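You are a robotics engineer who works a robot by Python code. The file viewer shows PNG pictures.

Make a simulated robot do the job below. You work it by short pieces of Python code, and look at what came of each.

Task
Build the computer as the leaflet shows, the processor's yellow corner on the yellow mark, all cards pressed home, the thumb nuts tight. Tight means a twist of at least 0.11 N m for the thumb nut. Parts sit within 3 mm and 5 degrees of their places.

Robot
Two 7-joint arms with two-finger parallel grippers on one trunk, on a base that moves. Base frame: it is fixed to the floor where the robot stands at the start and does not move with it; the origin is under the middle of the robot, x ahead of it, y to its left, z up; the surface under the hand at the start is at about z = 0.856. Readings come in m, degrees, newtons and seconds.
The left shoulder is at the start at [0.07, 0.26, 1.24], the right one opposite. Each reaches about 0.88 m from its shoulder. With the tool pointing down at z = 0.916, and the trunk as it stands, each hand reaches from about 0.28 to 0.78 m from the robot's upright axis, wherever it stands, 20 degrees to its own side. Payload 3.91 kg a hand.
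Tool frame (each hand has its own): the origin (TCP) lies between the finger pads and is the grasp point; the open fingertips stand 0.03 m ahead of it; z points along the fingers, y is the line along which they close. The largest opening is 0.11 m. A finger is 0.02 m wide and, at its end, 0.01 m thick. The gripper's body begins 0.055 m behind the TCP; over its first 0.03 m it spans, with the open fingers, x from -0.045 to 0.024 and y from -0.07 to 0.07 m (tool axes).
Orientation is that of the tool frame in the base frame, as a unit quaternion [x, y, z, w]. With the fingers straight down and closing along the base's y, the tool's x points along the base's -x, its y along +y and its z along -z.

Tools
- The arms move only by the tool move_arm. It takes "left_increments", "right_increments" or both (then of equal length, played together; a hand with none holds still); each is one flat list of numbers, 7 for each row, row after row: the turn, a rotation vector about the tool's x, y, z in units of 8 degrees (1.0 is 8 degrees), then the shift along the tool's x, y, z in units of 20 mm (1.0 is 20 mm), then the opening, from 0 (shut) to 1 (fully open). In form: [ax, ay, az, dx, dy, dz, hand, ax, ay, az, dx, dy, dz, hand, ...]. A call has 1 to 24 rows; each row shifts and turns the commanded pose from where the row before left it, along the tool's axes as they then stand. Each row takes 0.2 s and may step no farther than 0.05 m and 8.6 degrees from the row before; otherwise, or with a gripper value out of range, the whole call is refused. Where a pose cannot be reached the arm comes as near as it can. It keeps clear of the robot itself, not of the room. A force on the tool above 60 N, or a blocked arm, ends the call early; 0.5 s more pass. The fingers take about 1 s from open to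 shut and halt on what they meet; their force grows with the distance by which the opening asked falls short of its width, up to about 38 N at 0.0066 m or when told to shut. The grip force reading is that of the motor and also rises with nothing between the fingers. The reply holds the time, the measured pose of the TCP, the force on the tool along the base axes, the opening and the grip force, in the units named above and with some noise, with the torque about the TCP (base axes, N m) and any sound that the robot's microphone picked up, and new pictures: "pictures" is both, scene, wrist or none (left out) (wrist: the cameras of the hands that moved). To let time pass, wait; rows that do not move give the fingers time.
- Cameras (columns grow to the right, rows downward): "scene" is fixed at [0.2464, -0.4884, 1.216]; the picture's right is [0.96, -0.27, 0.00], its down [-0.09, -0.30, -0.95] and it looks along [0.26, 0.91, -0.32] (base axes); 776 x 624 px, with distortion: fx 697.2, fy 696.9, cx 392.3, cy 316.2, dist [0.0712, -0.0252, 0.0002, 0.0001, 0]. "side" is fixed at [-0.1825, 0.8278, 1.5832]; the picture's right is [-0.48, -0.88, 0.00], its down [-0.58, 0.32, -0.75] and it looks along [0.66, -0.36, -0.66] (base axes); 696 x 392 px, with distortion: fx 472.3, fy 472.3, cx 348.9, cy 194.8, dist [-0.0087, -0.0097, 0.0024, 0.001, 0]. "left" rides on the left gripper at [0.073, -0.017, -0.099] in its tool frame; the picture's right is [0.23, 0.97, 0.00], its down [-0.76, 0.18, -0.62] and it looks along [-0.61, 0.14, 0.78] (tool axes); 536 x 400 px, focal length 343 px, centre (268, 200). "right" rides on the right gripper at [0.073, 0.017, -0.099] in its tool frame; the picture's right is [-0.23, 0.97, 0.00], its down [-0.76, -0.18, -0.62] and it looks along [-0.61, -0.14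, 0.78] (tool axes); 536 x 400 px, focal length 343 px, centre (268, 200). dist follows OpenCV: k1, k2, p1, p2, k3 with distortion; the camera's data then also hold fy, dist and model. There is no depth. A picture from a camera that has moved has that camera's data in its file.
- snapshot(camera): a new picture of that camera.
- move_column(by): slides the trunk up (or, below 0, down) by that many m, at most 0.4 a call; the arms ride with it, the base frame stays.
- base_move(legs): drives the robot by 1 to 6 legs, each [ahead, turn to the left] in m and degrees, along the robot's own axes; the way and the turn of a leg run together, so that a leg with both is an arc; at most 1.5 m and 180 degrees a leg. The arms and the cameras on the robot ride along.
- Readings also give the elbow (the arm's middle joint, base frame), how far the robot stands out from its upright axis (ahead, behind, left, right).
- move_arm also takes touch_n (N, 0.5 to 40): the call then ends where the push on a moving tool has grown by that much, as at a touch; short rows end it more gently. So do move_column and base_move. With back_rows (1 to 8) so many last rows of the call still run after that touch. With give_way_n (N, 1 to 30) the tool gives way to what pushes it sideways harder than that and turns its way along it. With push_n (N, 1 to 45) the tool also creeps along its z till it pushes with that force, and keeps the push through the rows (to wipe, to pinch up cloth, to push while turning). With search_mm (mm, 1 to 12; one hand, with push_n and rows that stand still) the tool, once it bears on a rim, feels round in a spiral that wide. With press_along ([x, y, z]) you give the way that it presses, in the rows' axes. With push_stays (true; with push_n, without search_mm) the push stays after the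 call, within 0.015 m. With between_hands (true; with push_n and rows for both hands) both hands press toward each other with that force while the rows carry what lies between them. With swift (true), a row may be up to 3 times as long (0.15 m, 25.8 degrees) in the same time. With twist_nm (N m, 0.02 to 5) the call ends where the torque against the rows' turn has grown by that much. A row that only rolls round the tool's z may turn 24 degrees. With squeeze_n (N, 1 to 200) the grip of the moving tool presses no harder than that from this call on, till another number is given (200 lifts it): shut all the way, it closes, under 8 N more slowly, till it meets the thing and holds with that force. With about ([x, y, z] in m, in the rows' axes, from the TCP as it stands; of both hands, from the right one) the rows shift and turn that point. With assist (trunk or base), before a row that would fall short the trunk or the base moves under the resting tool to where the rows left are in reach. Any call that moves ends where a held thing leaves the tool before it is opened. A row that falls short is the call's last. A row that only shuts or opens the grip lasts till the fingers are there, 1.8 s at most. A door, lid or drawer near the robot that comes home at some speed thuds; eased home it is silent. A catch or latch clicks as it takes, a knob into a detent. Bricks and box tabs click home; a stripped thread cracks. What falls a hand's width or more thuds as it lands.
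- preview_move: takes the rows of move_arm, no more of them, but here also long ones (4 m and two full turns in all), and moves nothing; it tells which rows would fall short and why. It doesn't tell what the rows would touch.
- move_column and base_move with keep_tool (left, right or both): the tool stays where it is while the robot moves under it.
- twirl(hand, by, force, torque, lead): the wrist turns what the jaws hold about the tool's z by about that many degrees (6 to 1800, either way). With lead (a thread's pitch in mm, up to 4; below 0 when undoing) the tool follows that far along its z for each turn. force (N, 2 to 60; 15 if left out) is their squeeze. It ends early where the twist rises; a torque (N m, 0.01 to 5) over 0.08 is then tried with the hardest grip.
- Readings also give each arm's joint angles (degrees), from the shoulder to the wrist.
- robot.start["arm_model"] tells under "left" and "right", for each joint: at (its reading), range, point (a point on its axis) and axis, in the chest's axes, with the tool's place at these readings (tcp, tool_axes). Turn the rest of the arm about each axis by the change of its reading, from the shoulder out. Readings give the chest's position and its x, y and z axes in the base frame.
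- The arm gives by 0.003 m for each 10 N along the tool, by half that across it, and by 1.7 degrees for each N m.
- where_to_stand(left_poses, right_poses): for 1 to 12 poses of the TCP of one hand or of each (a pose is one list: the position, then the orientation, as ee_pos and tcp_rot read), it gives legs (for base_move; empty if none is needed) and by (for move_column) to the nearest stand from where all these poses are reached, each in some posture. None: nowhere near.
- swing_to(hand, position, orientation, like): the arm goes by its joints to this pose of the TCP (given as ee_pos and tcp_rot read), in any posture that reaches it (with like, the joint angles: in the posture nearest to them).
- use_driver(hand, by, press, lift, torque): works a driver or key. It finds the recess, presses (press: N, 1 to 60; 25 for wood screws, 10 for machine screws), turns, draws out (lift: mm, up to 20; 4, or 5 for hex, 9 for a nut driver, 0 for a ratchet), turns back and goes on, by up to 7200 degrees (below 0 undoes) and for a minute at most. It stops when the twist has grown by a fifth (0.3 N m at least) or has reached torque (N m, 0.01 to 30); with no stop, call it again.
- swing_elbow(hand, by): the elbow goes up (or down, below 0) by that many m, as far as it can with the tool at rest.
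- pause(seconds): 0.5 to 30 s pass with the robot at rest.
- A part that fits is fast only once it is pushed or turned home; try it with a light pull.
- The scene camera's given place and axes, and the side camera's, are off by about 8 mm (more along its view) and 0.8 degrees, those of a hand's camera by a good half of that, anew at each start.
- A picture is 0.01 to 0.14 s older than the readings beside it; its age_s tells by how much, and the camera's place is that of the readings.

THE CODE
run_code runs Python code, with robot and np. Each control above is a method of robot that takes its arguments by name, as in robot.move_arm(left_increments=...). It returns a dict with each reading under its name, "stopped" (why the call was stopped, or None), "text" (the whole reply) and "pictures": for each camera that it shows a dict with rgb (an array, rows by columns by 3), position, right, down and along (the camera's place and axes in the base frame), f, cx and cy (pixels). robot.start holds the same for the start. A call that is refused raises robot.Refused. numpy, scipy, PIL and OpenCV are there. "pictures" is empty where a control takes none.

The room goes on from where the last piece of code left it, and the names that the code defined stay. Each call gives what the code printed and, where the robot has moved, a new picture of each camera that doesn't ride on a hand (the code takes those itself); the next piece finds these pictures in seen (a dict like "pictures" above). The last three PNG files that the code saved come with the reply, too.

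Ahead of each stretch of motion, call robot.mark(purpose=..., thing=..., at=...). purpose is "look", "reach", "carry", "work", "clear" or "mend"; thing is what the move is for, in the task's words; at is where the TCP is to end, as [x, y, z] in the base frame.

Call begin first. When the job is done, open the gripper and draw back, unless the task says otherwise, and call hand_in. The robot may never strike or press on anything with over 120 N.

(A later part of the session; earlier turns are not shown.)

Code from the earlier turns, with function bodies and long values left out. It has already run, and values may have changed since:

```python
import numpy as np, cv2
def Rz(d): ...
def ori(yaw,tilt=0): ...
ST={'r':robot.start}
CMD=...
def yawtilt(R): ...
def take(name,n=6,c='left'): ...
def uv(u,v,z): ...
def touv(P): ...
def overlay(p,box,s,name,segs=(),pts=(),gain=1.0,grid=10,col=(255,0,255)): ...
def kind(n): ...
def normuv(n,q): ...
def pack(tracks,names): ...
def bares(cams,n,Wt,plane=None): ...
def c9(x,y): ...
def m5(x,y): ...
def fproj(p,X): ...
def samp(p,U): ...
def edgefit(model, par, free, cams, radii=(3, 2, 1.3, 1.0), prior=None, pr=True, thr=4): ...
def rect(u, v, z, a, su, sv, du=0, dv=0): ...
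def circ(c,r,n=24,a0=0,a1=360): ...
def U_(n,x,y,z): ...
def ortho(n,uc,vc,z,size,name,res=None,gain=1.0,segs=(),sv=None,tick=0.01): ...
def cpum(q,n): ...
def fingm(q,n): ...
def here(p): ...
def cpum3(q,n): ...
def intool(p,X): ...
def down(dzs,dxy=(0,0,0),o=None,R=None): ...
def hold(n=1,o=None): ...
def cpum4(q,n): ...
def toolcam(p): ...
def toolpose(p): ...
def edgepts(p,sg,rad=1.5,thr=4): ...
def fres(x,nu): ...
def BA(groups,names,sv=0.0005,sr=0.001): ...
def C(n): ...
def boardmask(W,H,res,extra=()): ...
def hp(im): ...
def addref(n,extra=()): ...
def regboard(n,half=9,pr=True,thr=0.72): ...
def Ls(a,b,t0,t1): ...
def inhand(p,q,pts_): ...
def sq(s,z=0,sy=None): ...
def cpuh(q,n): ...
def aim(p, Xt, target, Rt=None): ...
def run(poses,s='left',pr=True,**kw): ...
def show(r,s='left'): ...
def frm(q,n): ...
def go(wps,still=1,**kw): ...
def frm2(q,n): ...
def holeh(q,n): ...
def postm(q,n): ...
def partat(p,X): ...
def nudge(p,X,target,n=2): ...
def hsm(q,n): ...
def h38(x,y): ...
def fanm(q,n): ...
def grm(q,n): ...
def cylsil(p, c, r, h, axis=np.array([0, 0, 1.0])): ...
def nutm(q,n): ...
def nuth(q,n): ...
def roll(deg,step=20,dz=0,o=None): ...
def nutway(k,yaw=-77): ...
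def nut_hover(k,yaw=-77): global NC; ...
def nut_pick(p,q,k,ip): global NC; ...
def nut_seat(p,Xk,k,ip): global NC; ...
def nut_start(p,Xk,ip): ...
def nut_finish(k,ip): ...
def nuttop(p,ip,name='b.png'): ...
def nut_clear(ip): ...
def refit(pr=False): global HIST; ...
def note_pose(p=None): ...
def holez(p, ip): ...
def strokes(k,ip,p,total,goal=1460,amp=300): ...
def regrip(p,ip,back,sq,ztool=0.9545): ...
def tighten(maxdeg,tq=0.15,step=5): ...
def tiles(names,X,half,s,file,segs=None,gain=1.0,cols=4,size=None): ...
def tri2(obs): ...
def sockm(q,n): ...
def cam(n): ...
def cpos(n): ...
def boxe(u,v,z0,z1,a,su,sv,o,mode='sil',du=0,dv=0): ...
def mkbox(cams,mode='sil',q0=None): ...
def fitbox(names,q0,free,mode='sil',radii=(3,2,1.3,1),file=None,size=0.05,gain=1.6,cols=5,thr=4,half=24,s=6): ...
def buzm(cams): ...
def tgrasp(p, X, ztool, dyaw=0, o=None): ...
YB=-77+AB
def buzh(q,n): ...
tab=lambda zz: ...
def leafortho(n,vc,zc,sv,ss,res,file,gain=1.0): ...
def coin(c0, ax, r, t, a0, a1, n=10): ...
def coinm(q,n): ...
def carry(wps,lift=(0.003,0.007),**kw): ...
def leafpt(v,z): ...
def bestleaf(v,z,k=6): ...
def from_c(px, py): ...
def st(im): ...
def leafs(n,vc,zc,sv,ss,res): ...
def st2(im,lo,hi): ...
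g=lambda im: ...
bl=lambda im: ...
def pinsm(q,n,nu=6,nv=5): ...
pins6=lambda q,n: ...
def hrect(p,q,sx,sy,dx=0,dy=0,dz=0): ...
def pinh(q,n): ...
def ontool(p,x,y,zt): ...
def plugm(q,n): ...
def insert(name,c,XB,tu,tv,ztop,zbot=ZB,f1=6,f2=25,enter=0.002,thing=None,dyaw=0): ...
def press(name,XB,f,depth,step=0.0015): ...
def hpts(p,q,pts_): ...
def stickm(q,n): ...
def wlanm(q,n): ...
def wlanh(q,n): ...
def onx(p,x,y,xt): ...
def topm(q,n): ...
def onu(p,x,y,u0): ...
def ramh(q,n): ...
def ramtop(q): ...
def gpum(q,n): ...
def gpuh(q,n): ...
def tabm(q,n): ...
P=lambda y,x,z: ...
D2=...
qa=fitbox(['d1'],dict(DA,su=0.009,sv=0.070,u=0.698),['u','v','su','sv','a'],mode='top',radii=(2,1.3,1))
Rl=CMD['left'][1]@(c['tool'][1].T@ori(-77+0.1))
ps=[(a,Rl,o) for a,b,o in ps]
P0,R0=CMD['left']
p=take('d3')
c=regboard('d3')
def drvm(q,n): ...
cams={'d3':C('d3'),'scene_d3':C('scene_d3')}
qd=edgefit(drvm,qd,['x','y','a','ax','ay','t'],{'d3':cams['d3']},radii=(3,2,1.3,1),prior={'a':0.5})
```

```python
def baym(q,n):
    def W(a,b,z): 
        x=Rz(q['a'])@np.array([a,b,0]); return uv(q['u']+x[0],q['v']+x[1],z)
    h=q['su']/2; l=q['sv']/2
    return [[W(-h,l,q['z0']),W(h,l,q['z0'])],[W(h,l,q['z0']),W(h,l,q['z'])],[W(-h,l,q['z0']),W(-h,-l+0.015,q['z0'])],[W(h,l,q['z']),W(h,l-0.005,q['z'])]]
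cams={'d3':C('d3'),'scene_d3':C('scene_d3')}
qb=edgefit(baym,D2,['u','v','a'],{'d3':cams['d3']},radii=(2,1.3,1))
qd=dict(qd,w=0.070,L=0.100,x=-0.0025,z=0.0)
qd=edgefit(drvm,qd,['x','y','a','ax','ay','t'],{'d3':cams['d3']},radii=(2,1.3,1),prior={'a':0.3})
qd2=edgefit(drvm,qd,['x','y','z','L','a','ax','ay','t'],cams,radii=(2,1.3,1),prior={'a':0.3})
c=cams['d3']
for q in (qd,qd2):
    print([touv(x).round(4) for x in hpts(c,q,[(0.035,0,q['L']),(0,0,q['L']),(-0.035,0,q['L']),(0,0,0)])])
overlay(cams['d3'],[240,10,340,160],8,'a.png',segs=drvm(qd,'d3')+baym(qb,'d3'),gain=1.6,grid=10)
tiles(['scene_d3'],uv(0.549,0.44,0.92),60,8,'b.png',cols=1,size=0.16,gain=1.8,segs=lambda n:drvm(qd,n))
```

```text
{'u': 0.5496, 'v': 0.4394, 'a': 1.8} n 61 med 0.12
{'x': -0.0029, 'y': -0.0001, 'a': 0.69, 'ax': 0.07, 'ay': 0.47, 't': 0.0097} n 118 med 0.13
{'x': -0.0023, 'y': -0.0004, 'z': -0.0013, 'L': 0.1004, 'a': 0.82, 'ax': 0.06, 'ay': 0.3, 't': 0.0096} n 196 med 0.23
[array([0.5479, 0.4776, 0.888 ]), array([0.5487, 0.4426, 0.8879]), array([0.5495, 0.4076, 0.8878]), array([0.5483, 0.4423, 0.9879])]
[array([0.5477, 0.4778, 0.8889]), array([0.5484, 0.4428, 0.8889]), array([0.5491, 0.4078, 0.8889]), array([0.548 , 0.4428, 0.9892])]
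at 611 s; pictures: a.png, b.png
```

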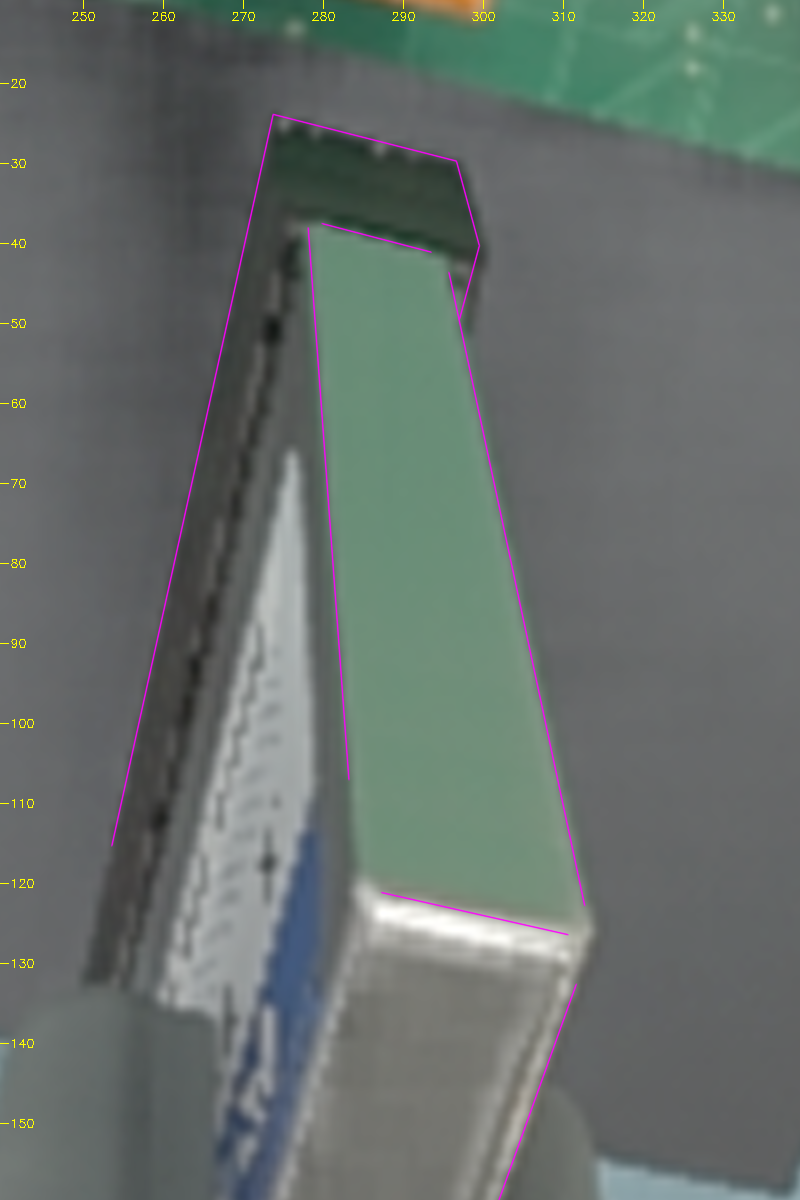

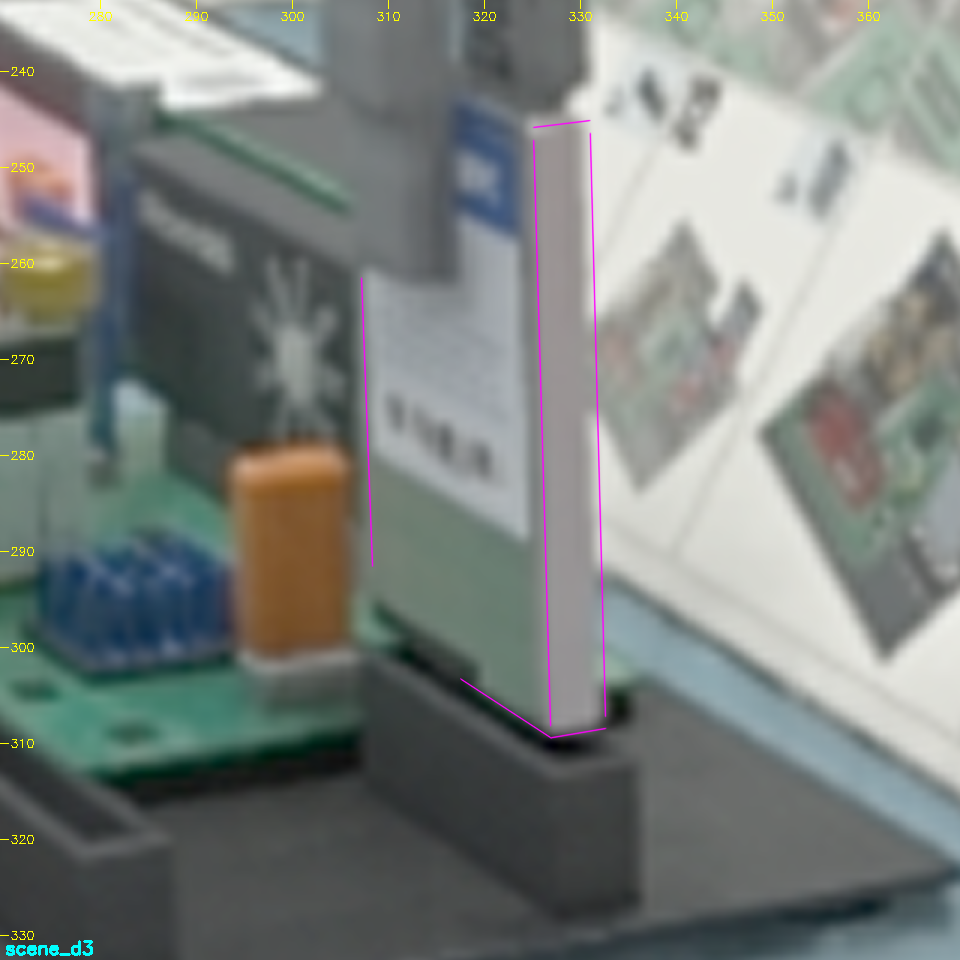

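```python
XB=np.array((hpts(c,qd,[(0,0,qd['L'])])[0]-c['tool'][0])@c['tool'][1]); print(XB)
d=np.array([qb['u'],qb['v']])-partat(c,XB)[:2]; print(d*1e3)
r=run(down([0.0005,0.0015,0],dxy=uv(d[0],d[1],0),R=Rz(0.2)@CMD['left'][1]))
def chk(n,bay,file='a.png'):
    global cams
    p=take(n); cams={n:C(n)}; c=cams[n]; here(p)
    qb=edgefit(baym,bay,['u','v','a'],cams,radii=(2,1.3,1))
    E=[touv(x) for x in hpts(c,qd,[(0.035,0,qd['L']),(0,0,qd['L']),(-0.035,0,qd['L'])])]
    print('bottom',E[1].round(4),'bay-drive mm',((np.array([qb['u'],qb['v']])-E[1][:2])*1e3).round(2),'ang',np.degrees(np.arctan2(E[2][0]-E[0][0],E[0][1]-E[2][1])).round(2))
    overlay(c,[240,10,340,160],8,file,segs=drvm(qd,n)+baym(qb,n),gain=1.8,grid=10)
    return c,qb
c,qb=chk('d4',qb)
```

```text
[-0.00205369 -0.00024675  0.0999966 ]
[ 0.86952904 -3.12839139]
t=611.9 uv=[0.5497 0.4396 0.986 ] ypr=[-75.05, -0.36, 0.28] dP=[ 0.1  0.4 -1.7] F=[0.4, -0.5, -1.3] T=[0.02, 0.01, -0.01] w=0.0089 g=37.5 q=[87.4, 83.5, -114.7, 99.7, -62.7, -4.7, 36.0]
tool uv [0.5502 0.4403 0.9859] [-75.06  -0.3    0.32] err vs cmd (uv mm) [ 0.6  1.  -1.8]
{'u': 0.5487, 'v': 0.4393, 'a': 1.89} n 55 med 0.13
bottom [0.5505 0.4377 0.8859] bay-drive mm [-1.84  1.67] ang 1.25
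at 612 s; pictures: scene, side, a.png
```

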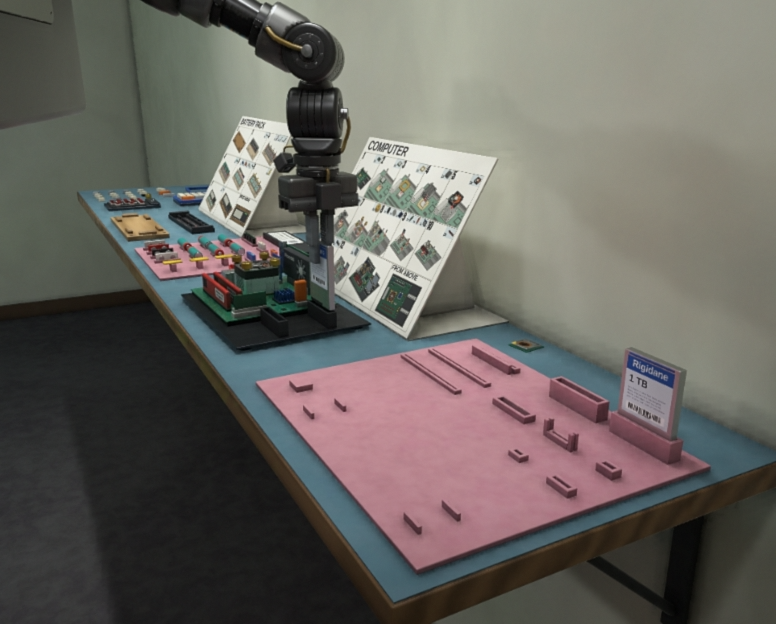

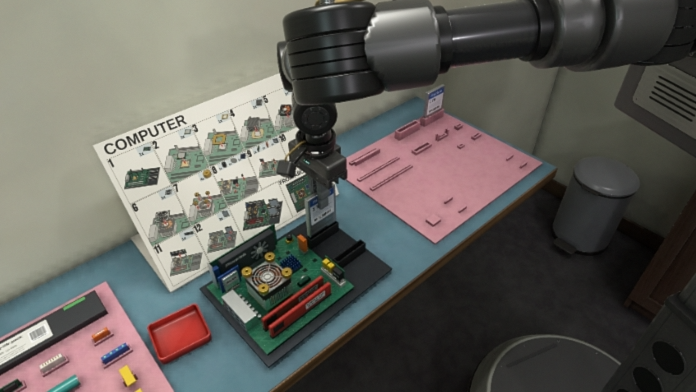

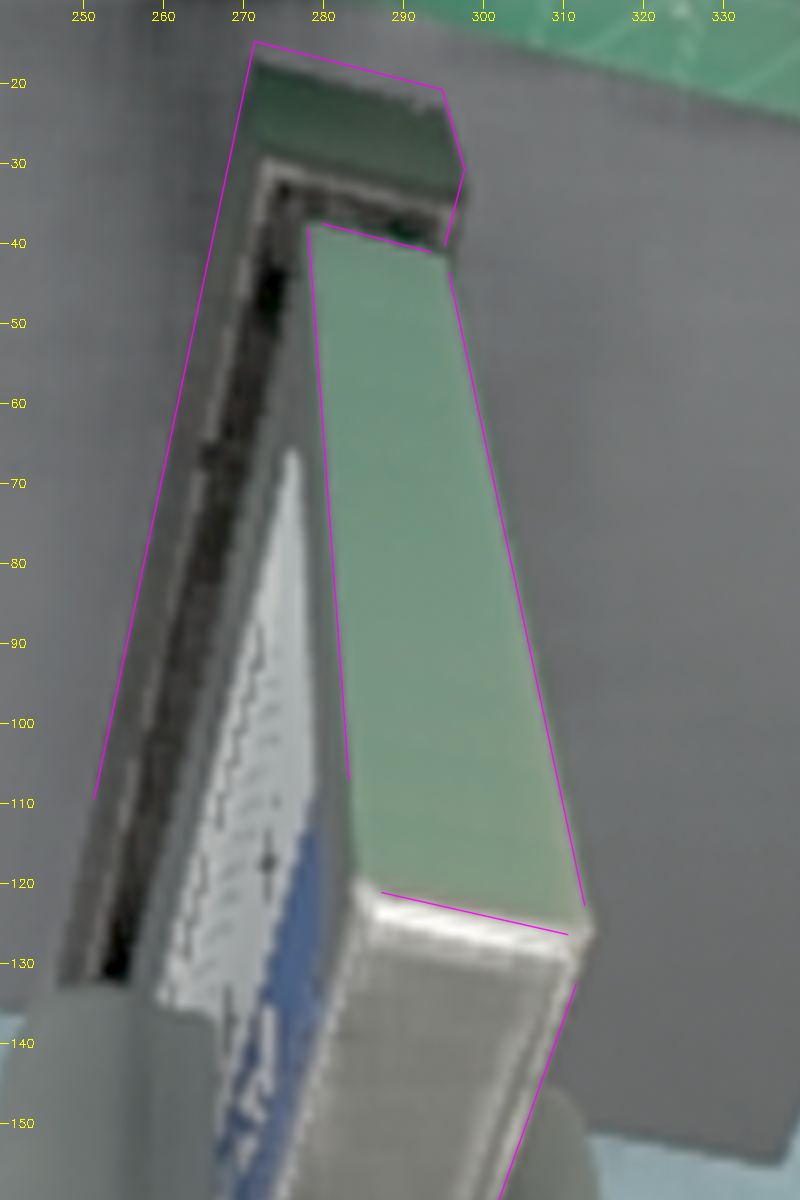

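```python
overlay(c,[255,10,315,70],16,'c.png',gain=2.2,grid=5)
qb=edgefit(baym,dict(qb,v=0.438),['u','v','a'],cams,radii=(2,1.3,1))
def rimm(q,n):
    def W(a,b,z): 
        x=Rz(q['a'])@np.array([a,b,0]); return uv(q['u']+x[0],q['v']+x[1],z)
    h=q['su']/2; l=q['sv']/2; z=q['z']; t=q.get('t',0.0015)
    return [[W(-h,l,z),W(h,l,z)],[W(-h,l,z),W(-h,-l+0.012,z)],[W(h,l,z),W(h,l-0.005,z)],[W(-h+t,l-t,z),W(h-t,l-t,z)],[W(-h+t,l-t,z),W(-h+t,-l+0.012,z)]]
overlay(c,[255,10,315,70],16,'b.png',segs=drvm(qd,'d4')+baym(qb,'d4')+rimm(qb,'d4'),gain=2.2,grid=5)
s=take('scene_d4',c='scene')
tiles(['scene_d4'],uv(0.549,0.42,0.89),40,10,'a.png',cols=1,size=0.07,gain=1.8)
```

```text
{'u': 0.5488, 'v': 0.4382, 'a': 1.74} n 60 med 0.11
at 612 s; pictures: c.png, b.png, a.png
```

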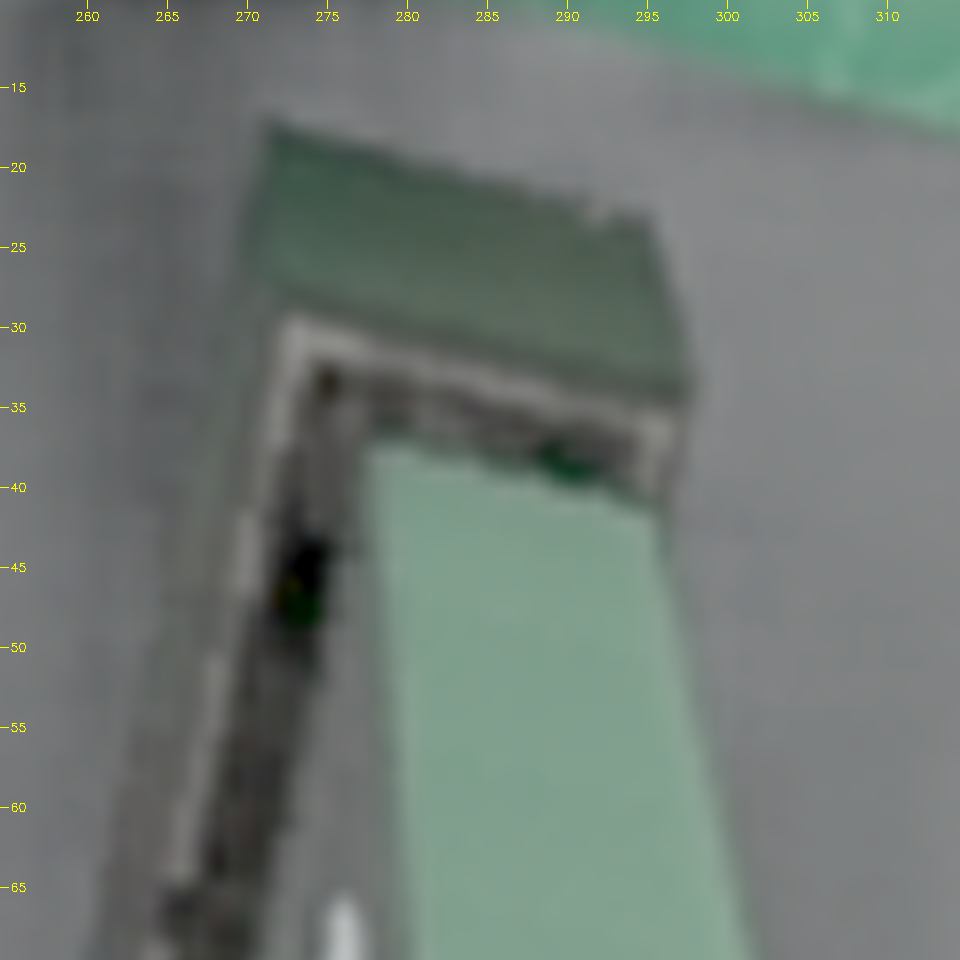

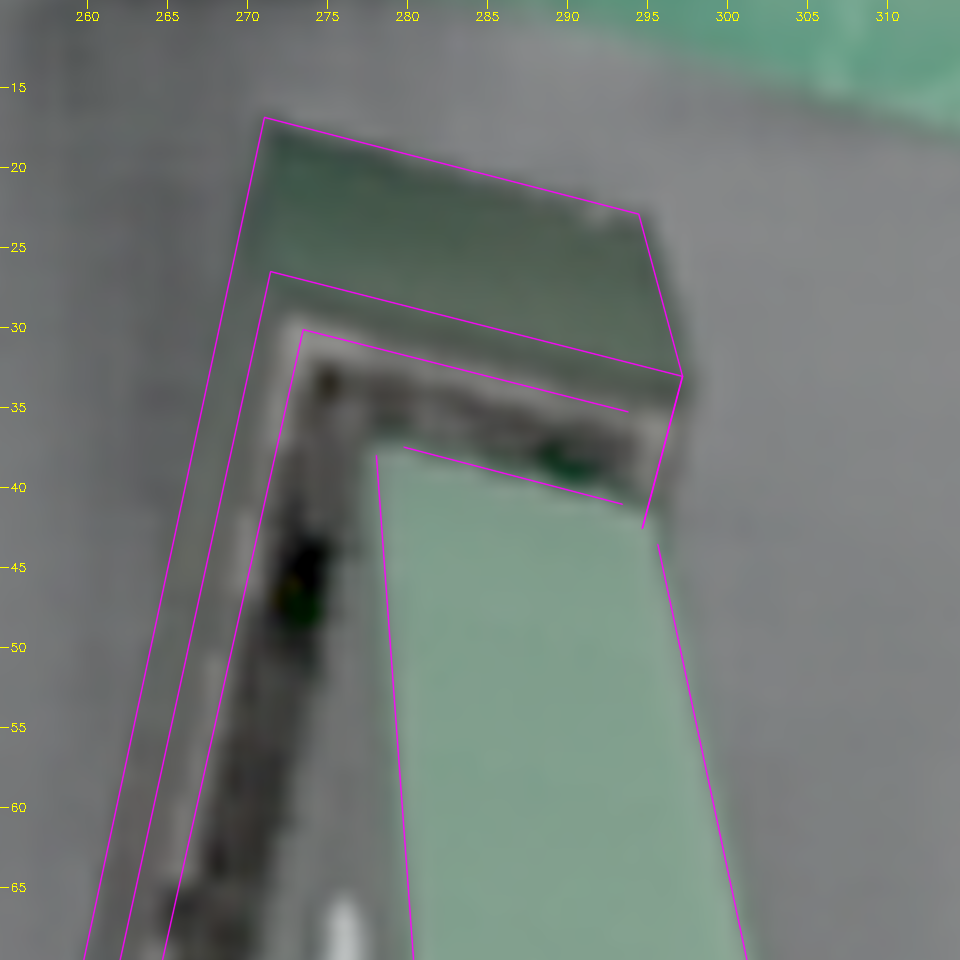

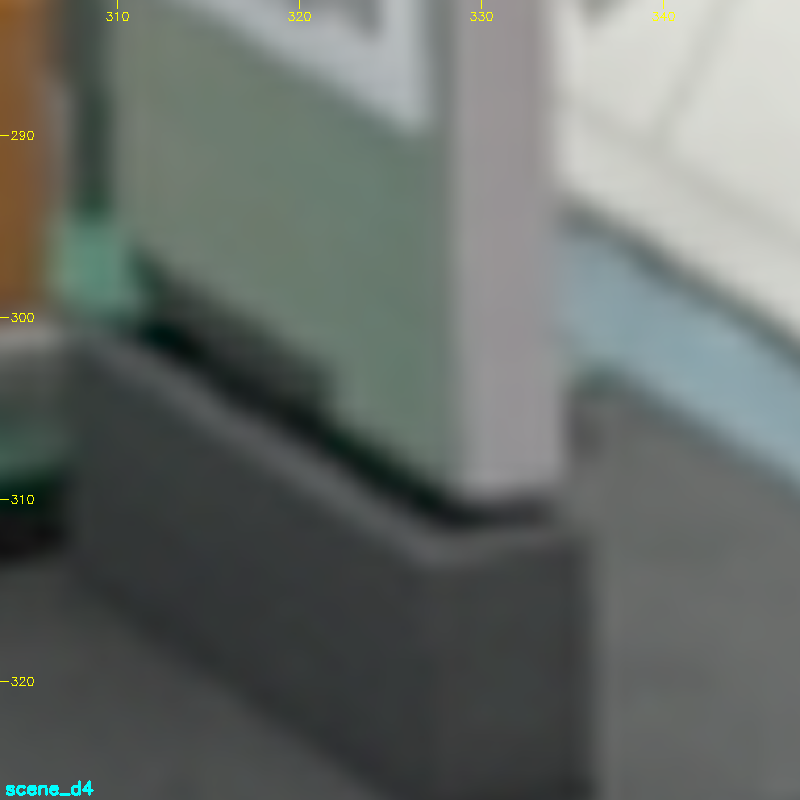

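```python
r=run(down([0.0005,0.0015,0.002,0.003,0.004,0.004,0.004,0.003,0.002,0.002,0.002,0.0015,0.0015,0.0015],dxy=uv(-0.0012,0.0002,0),R=Rz(0.2)@CMD['left'][1]),touch_n=6)
c,qb=chk('d5',qb)
```

```text
t=613.5 uv=[0.5488 0.44   0.983 ] ypr=[-75.21, -0.2, 0.3] dP=[0.4 0.5 0. ] F=[-0.9, 0.1, -1.6] T=[0.05, -0.02, 0.0] w=0.0089 g=38.6 q=[86.5, 83.2, -114.6, 99.6, -62.0, -5.0, 36.1]
   > stopped in row 6 (left hand): the force on the tool changed by as much as was asked; the commanded pose now lies on the row's line, as far along as the tool got
tool uv [0.549  0.4406 0.9829] [-75.14  -0.09   0.28] err vs cmd (uv mm) [ 0.6  1.2 -0.1]
{'u': 0.5491, 'v': 0.4385, 'a': 1.84} n 61 med 0.12
bottom [0.5494 0.4384 0.8829] bay-drive mm [-0.31  0.09] ang 1.17
at 614 s; pictures: scene, side, a.png
```

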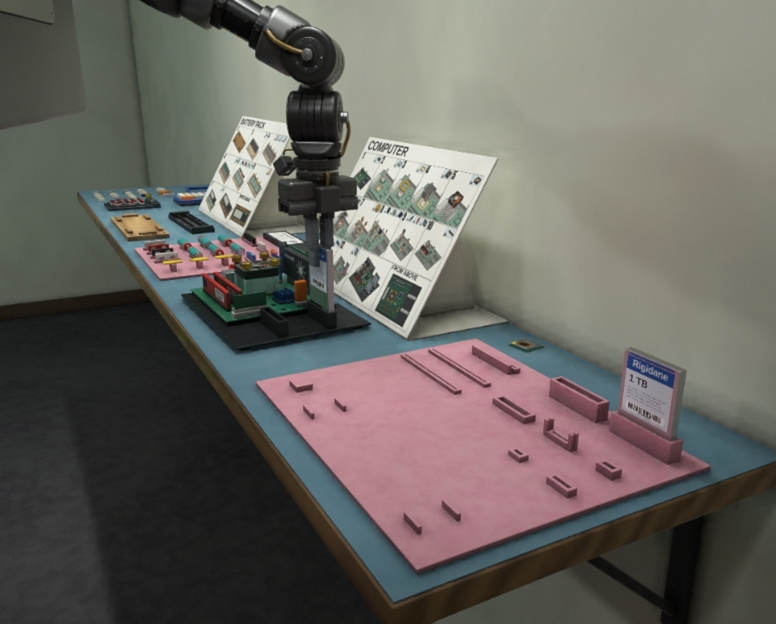

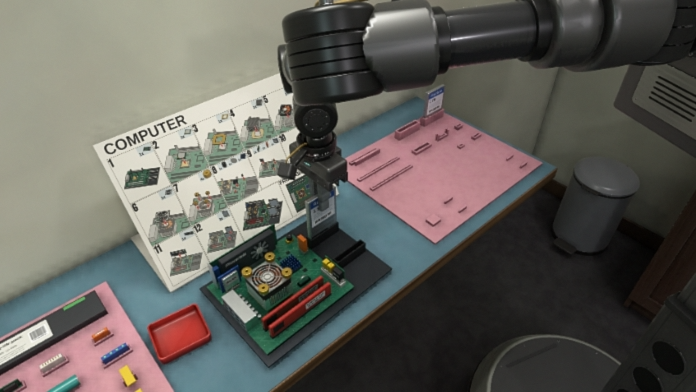

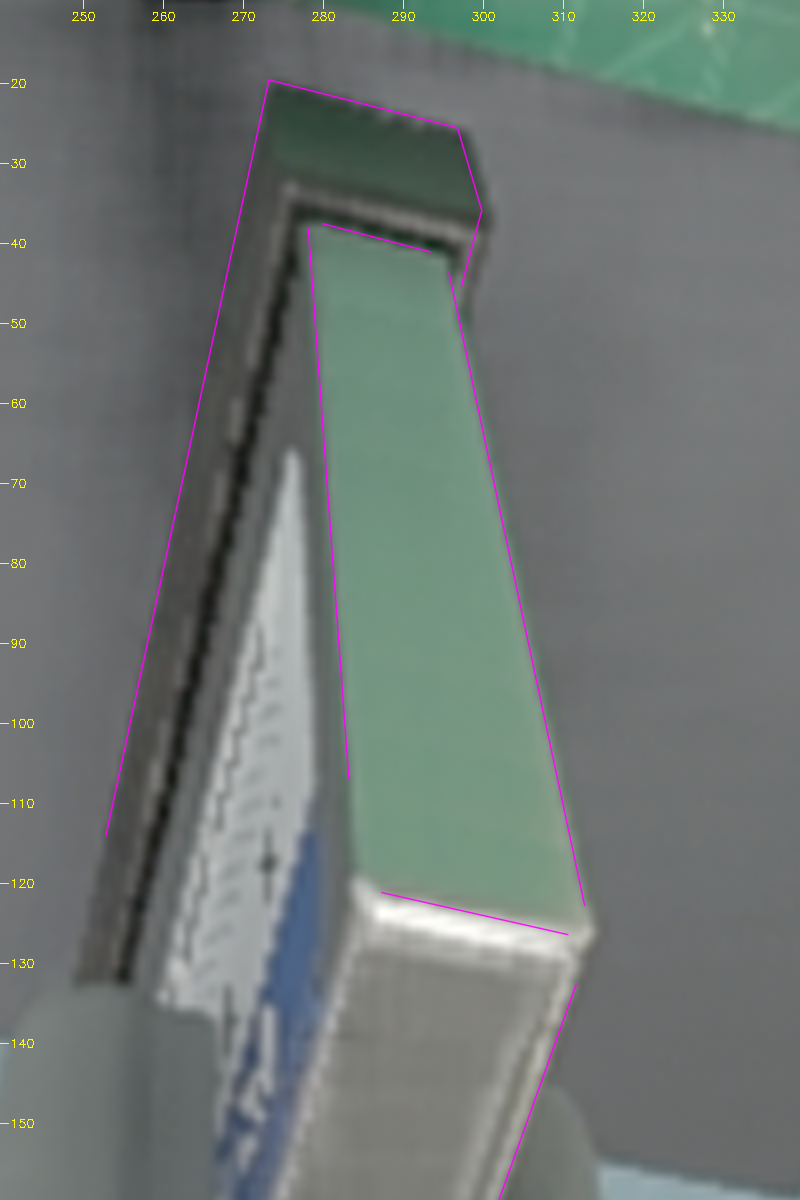

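```python
overlay(c,[260,15,310,65],18,'c.png',gain=2.2,grid=5)
s=take('scene_d5',c='scene',n=12)
tiles(['scene_d5'],uv(0.549,0.42,0.885),40,10,'a.png',cols=1,size=0.06,gain=1.8)
# intensity profiles across the gaps, in mm on the rim plane
import matplotlib; matplotlib.use('Agg'); import matplotlib.pyplot as plt
def prof(c,qb,file):
    def W(a,b,z=0.883):
        x=Rz(qb['a'])@np.array([a,b,0]); return uv(qb['u']+x[0],qb['v']+x[1],z)
    fig,ax=plt.subplots(3,1,figsize=(10,10))
    bs=np.arange(0.031,0.042,0.0001)
    I=np.mean([samp(c,fproj(c,np.array([W(a,b) for b in bs]))).mean(-1) for a in np.linspace(-0.003,0.003,7)],0); ax[0].plot(bs*1e3,I); ax[0].grid()
    as_=np.arange(-0.010,0.010,0.0001)
    for b0 in (0.033,0.025,0.010,-0.005,-0.017):
        w=0.001 if b0>0.03 else 0.004
        I=np.mean([samp(c,fproj(c,np.array([W(a,b) for a in as_]))).mean(-1) for b in np.linspace(b0-w,b0+w,9)],0); ax[1 if b0>0.03 else 2].plot(as_*1e3,I,label=str(b0))
    ax[1].grid(); ax[2].grid(); ax[2].legend(); ax[2].set_xlim(-10,-2); ax[2].set_ylim(0,80); fig.savefig(file); plt.close(fig)
prof(c,qb,'b.png')
print(ST['r']['text'])
```

```text
Traceback (most recent call last):
  File "code189", line 5, in <module>
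    import matplotlib; matplotlib.use('Agg'); import matplotlib.pyplot as plt
    ^^^^^^^^^^^^^^^^^
ModuleNotFoundError: No module named 'matplotlib'
at 614 s; pictures: c.png, a.png
```

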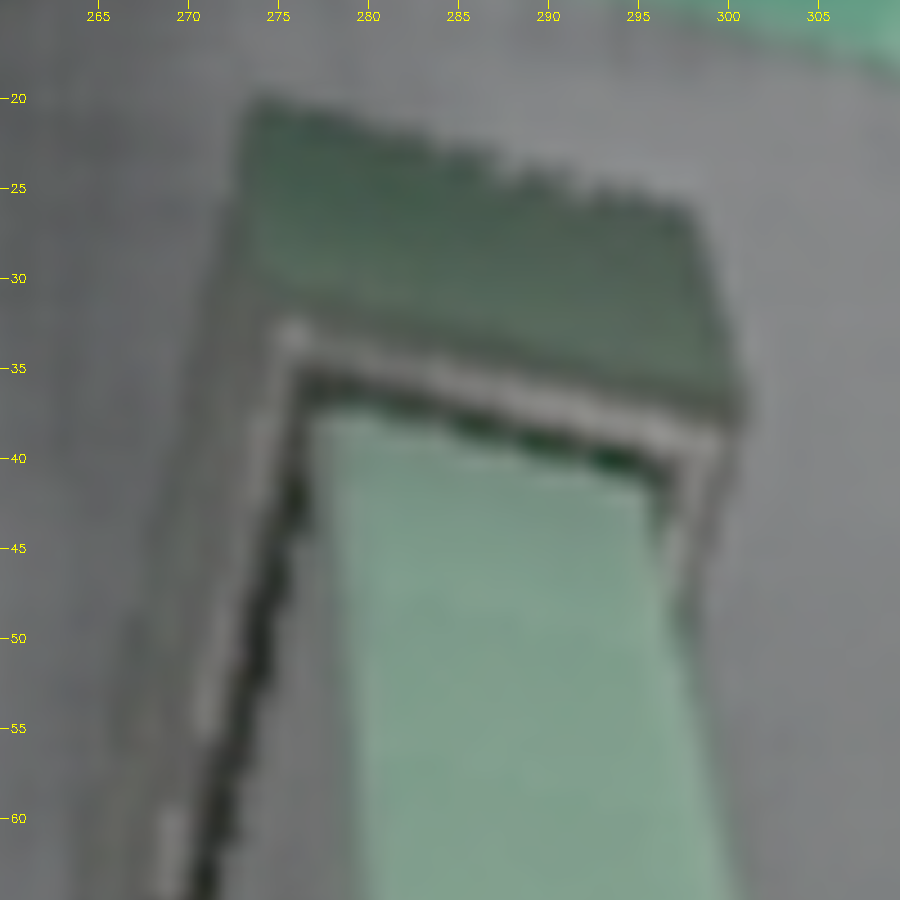

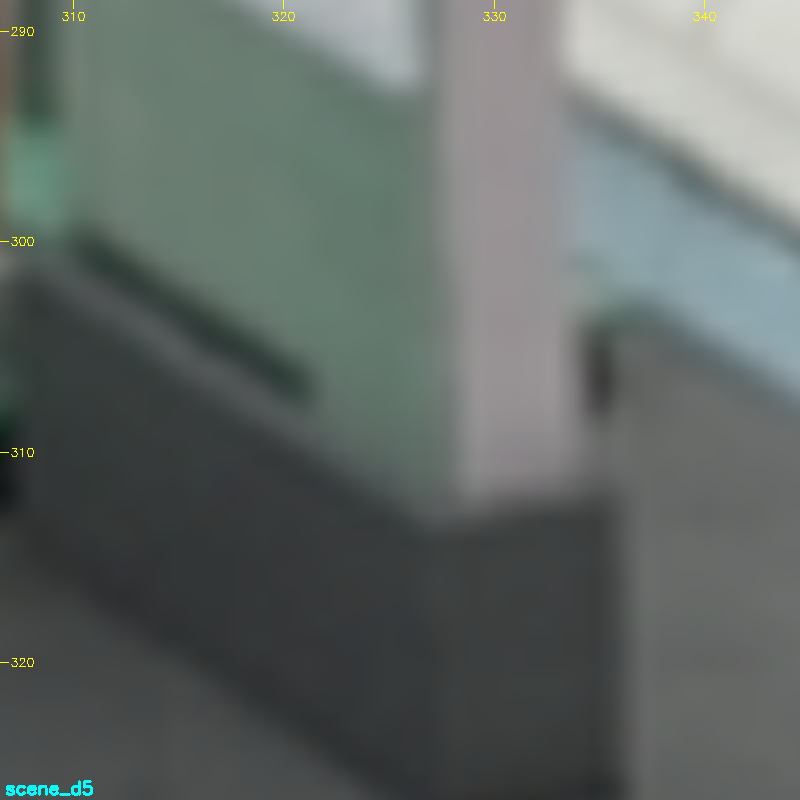

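```python
def prof(c,qb,z=0.883):
    def W(a,b):
        x=Rz(qb['a'])@np.array([a,b,0]); return uv(qb['u']+x[0],qb['v']+x[1],z)
    bs=np.arange(0.033,0.040,0.00025)
    I=np.mean([samp(c,fproj(c,np.array([W(a,b) for b in bs]))).mean(-1) for a in np.linspace(-0.003,0.003,7)],0)
    print('end  b from 33 step .25',I.round().astype(int))
    as_=np.arange(-0.008,-0.003,0.00025)
    for b0 in (0.030,0.020,0.010,0.0,-0.010,-0.018):
        I=np.mean([samp(c,fproj(c,np.array([W(a,b) for a in as_]))).mean(-1) for b in np.linspace(b0-.004,b0+.004,17)],0); print('side a from -8',b0,I.round().astype(int))
    as_=np.arange(0.003,0.009,0.00025)
    I=np.mean([samp(c,fproj(c,np.array([W(a,b) for a in as_]))).mean(-1) for b in np.linspace(0.0335,0.0345,5)],0); print('right a from 3',I.round().astype(int))
np.set_printoptions(linewidth=200)
prof(c,qb)
prof(C('d4'),dict(qb,u=0.5488,v=0.4382))
```

```text
end  b from 33 step .25 [62 60 59 58 59 60 56 42 25 14 13 24 39 50 51 41 30 24 22 23 26 28 28 28 27 26 25 25]
side a from -8 0.03 [26 28 29 29 29 29 31 36 40 38 31 20 12  8 11 19 28 35 40 44]
side a from -8 0.02 [29 30 30 29 28 28 30 34 36 33 26 17  9  6  8 16 26 35 40 43]
side a from -8 0.01 [27 28 28 28 27 27 28 30 30 27 21 13  7  6 10 19 29 38 45 49]
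side a from -8 0.0 [30 30 30 30 29 29 31 35 37 34 26 16  8  5 10 19 29 37 43 46]
side a from -8 -0.01 [28 28 28 27 27 29 33 39 43 41 32 20 10  7 11 21 33 43 50 52]
side a from -8 -0.018 [33 33 32 31 30 30 32 36 37 33 24 15 10 11 18 30 42 50 53 53]
right a from 3 [61 60 61 61 61 61 61 63 64 65 65 59 46 35 35 45 53 51 44 38 41 49 58 62]
end  b from 33 step .25 [60 59 52 38 27 20 19 20 20 18 18 24 35 45 45 37 28 23 22 24 27 29 30 29 28 27 26 25]
side a from -8 0.03 [31 32 31 29 28 28 32 39 42 39 30 20 13 10  9  9  9  9 10 10]
side a from -8 0.02 [28 28 29 28 28 29 31 34 36 32 24 16 11  9  9  9  9  9  8  8]
side a from -8 0.01 [29 28 28 27 27 28 31 36 38 35 26 18 12 10 10 10 10 10  9  9]
side a from -8 0.0 [29 28 27 27 27 28 32 35 37 33 25 17 13 12 14 17 18 18 17 17]
side a from -8 -0.01 [32 30 30 29 29 31 36 42 43 38 29 20 14 14 15 17 17 16 15 15]
side a from -8 -0.018 [34 32 31 31 30 32 36 40 42 37 29 20 14 10  9 10 10 10 10 11]
right a from 3 [31 30 27 23 21 21 22 24 27 32 35 34 32 32 35 39 42 40 36 36 41 48 53 55]
at 614 s; pictures: none, as the robot has not moved
```

```python
r=run(down([0.0003,0.001,0.0015,0.002,0.003,0.004,0.004,0.003,0.002,0.002,0.0015,0.0015,0.0015],dxy=uv(-0.0003,0.0004,0)),touch_n=6)
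c,qb=chk('d6',qb); prof(c,qb)
```

```text
t=614.9 uv=[0.5485 0.4419 0.9818] ypr=[-75.14, -0.11, 0.23] dP=[0.4 2.1 0. ] F=[-0.1, -0.9, -1.1] T=[0.06, 0.05, -0.01] w=0.0089 g=37.9 q=[86.3, 83.2, -114.6, 99.3, -61.8, -4.8, 35.8]
   > stopped in row 4 (left hand): the force on the tool changed by as much as was asked; the commanded pose now lies on the row's line, as far along as the tool got
tool uv [0.5489 0.4418 0.9813] [-75.1   -0.14   0.21] err vs cmd (uv mm) [ 0.8  2.  -0.5]
{'u': 0.5487, 'v': 0.4398, 'a': 1.93} n 62 med 0.13
bottom [0.5491 0.4395 0.8813] bay-drive mm [-0.39  0.21] ang 1.21
end  b from 33 step .25 [62 61 59 58 57 58 59 54 41 25 16 21 37 53 56 46 33 24 21 23 26 28 28 28 27 26 25 24]
side a from -8 0.03 [27 28 29 29 28 28 30 34 37 36 29 19 11  7  9 17 26 34 40 43]
side a from -8 0.02 [30 30 31 29 28 28 29 33 36 34 27 17  9  6  9 17 28 36 41 44]
side a from -8 0.01 [27 27 28 28 28 28 28 29 29 27 21 13  8  6 11 20 30 39 45 48]
side a from -8 0.0 [31 30 30 30 29 29 32 36 39 35 27 16  8  6 10 20 31 39 44 46]
side a from -8 -0.01 [30 29 30 29 29 30 35 41 45 42 33 21 12  8 12 22 34 43 48 50]
side a from -8 -0.018 [33 33 32 31 30 30 33 38 40 36 27 18 11 12 19 30 41 48 50 49]
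right a from 3 [60 60 60 61 61 62 62 63 64 66 66 60 47 39 42 50 53 47 40 36 41 52 60 62]
at 615 s; pictures: scene, side, a.png
```

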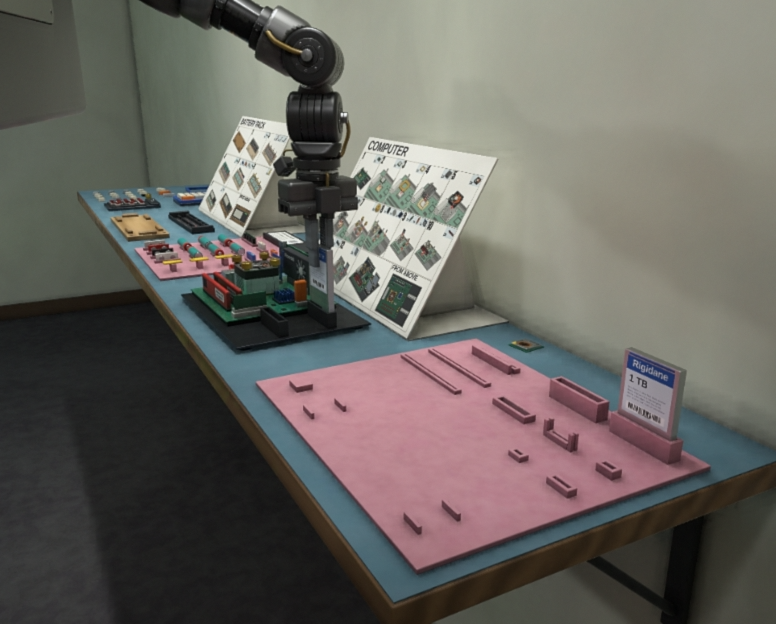

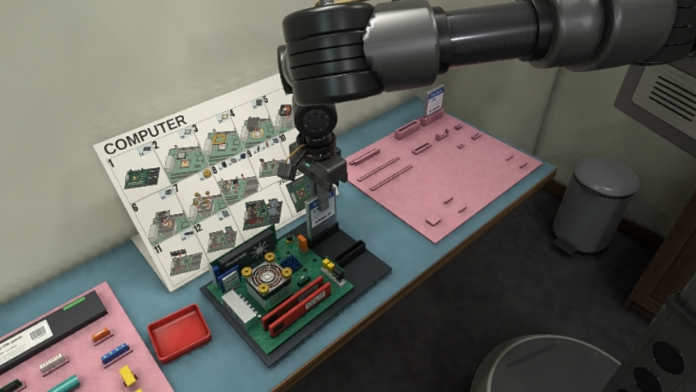

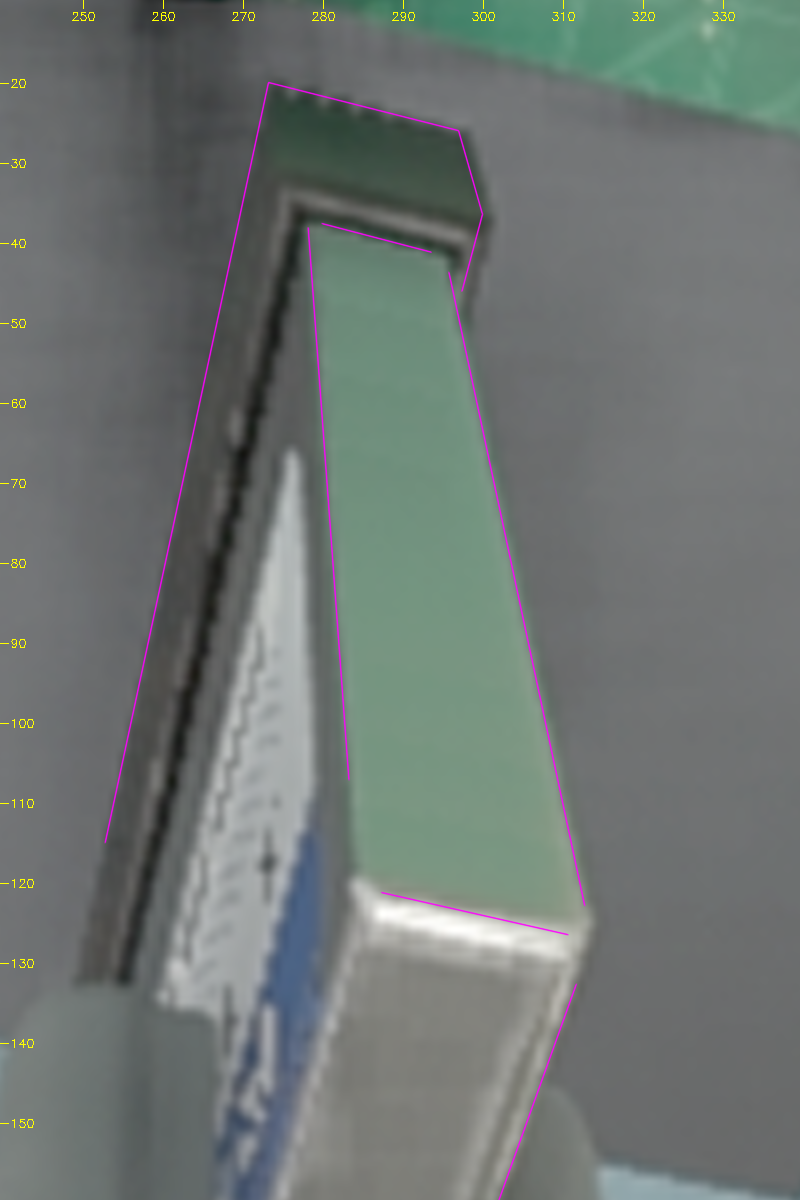

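```python
robot.mark(purpose='work',thing='drive',at=list(uv(0.549,0.4415,0.9585)))
r=run(hold(2),push_n=18,search_mm=2)
print([l for l in r['text'].split('\n') if 'heard' in l or 'went' in l or 'mean' in l])
c,qb=chk('d7',qb)
s=take('scene_d7',c='scene')
tiles(['scene_d7'],uv(0.549,0.44,0.91),60,8,'b.png',cols=1,size=0.16,gain=1.8)
```

```text
t=618.3 uv=[0.5488 0.4412 0.9601] ypr=[-75.14, -0.23, -0.11] dP=[0. 0. 0.] F=[-2.6, -0.9, 2.8] T=[-0.01, 0.06, -0.02] w=0.0089 g=38.0 q=[82.8, 81.4, -115.4, 96.9, -57.7, -4.6, 35.2]
   > the left tool went since the first touch: [0.0004, 0.0006, -0.0007]
   > heard: snap
   > stopped in row 2 (left hand): it sank and bears again, or is held from two sides; the commanded pose is now the measured one
['left_mean force: [-0.01, 1.93, 1.78]', 'right_mean force: [-0.07, 0.03, -0.09]', 'the left tool went since the first touch: [0.0004, 0.0006, -0.0007]', 'heard: snap']
tool uv [0.5497 0.4416 0.9601] [-7.512e+01 -2.300e-01 -7.000e-02] err vs cmd (uv mm) [ 0.9  0.4 -0. ]
{'u': 0.5495, 'v': 0.4391, 'a': 1.77} n 60 med 0.12
bottom [0.5495 0.4391 0.8601] bay-drive mm [ 0.01 -0.03] ang 1.19
at 618 s; pictures: scene, side, a.png, b.png
```

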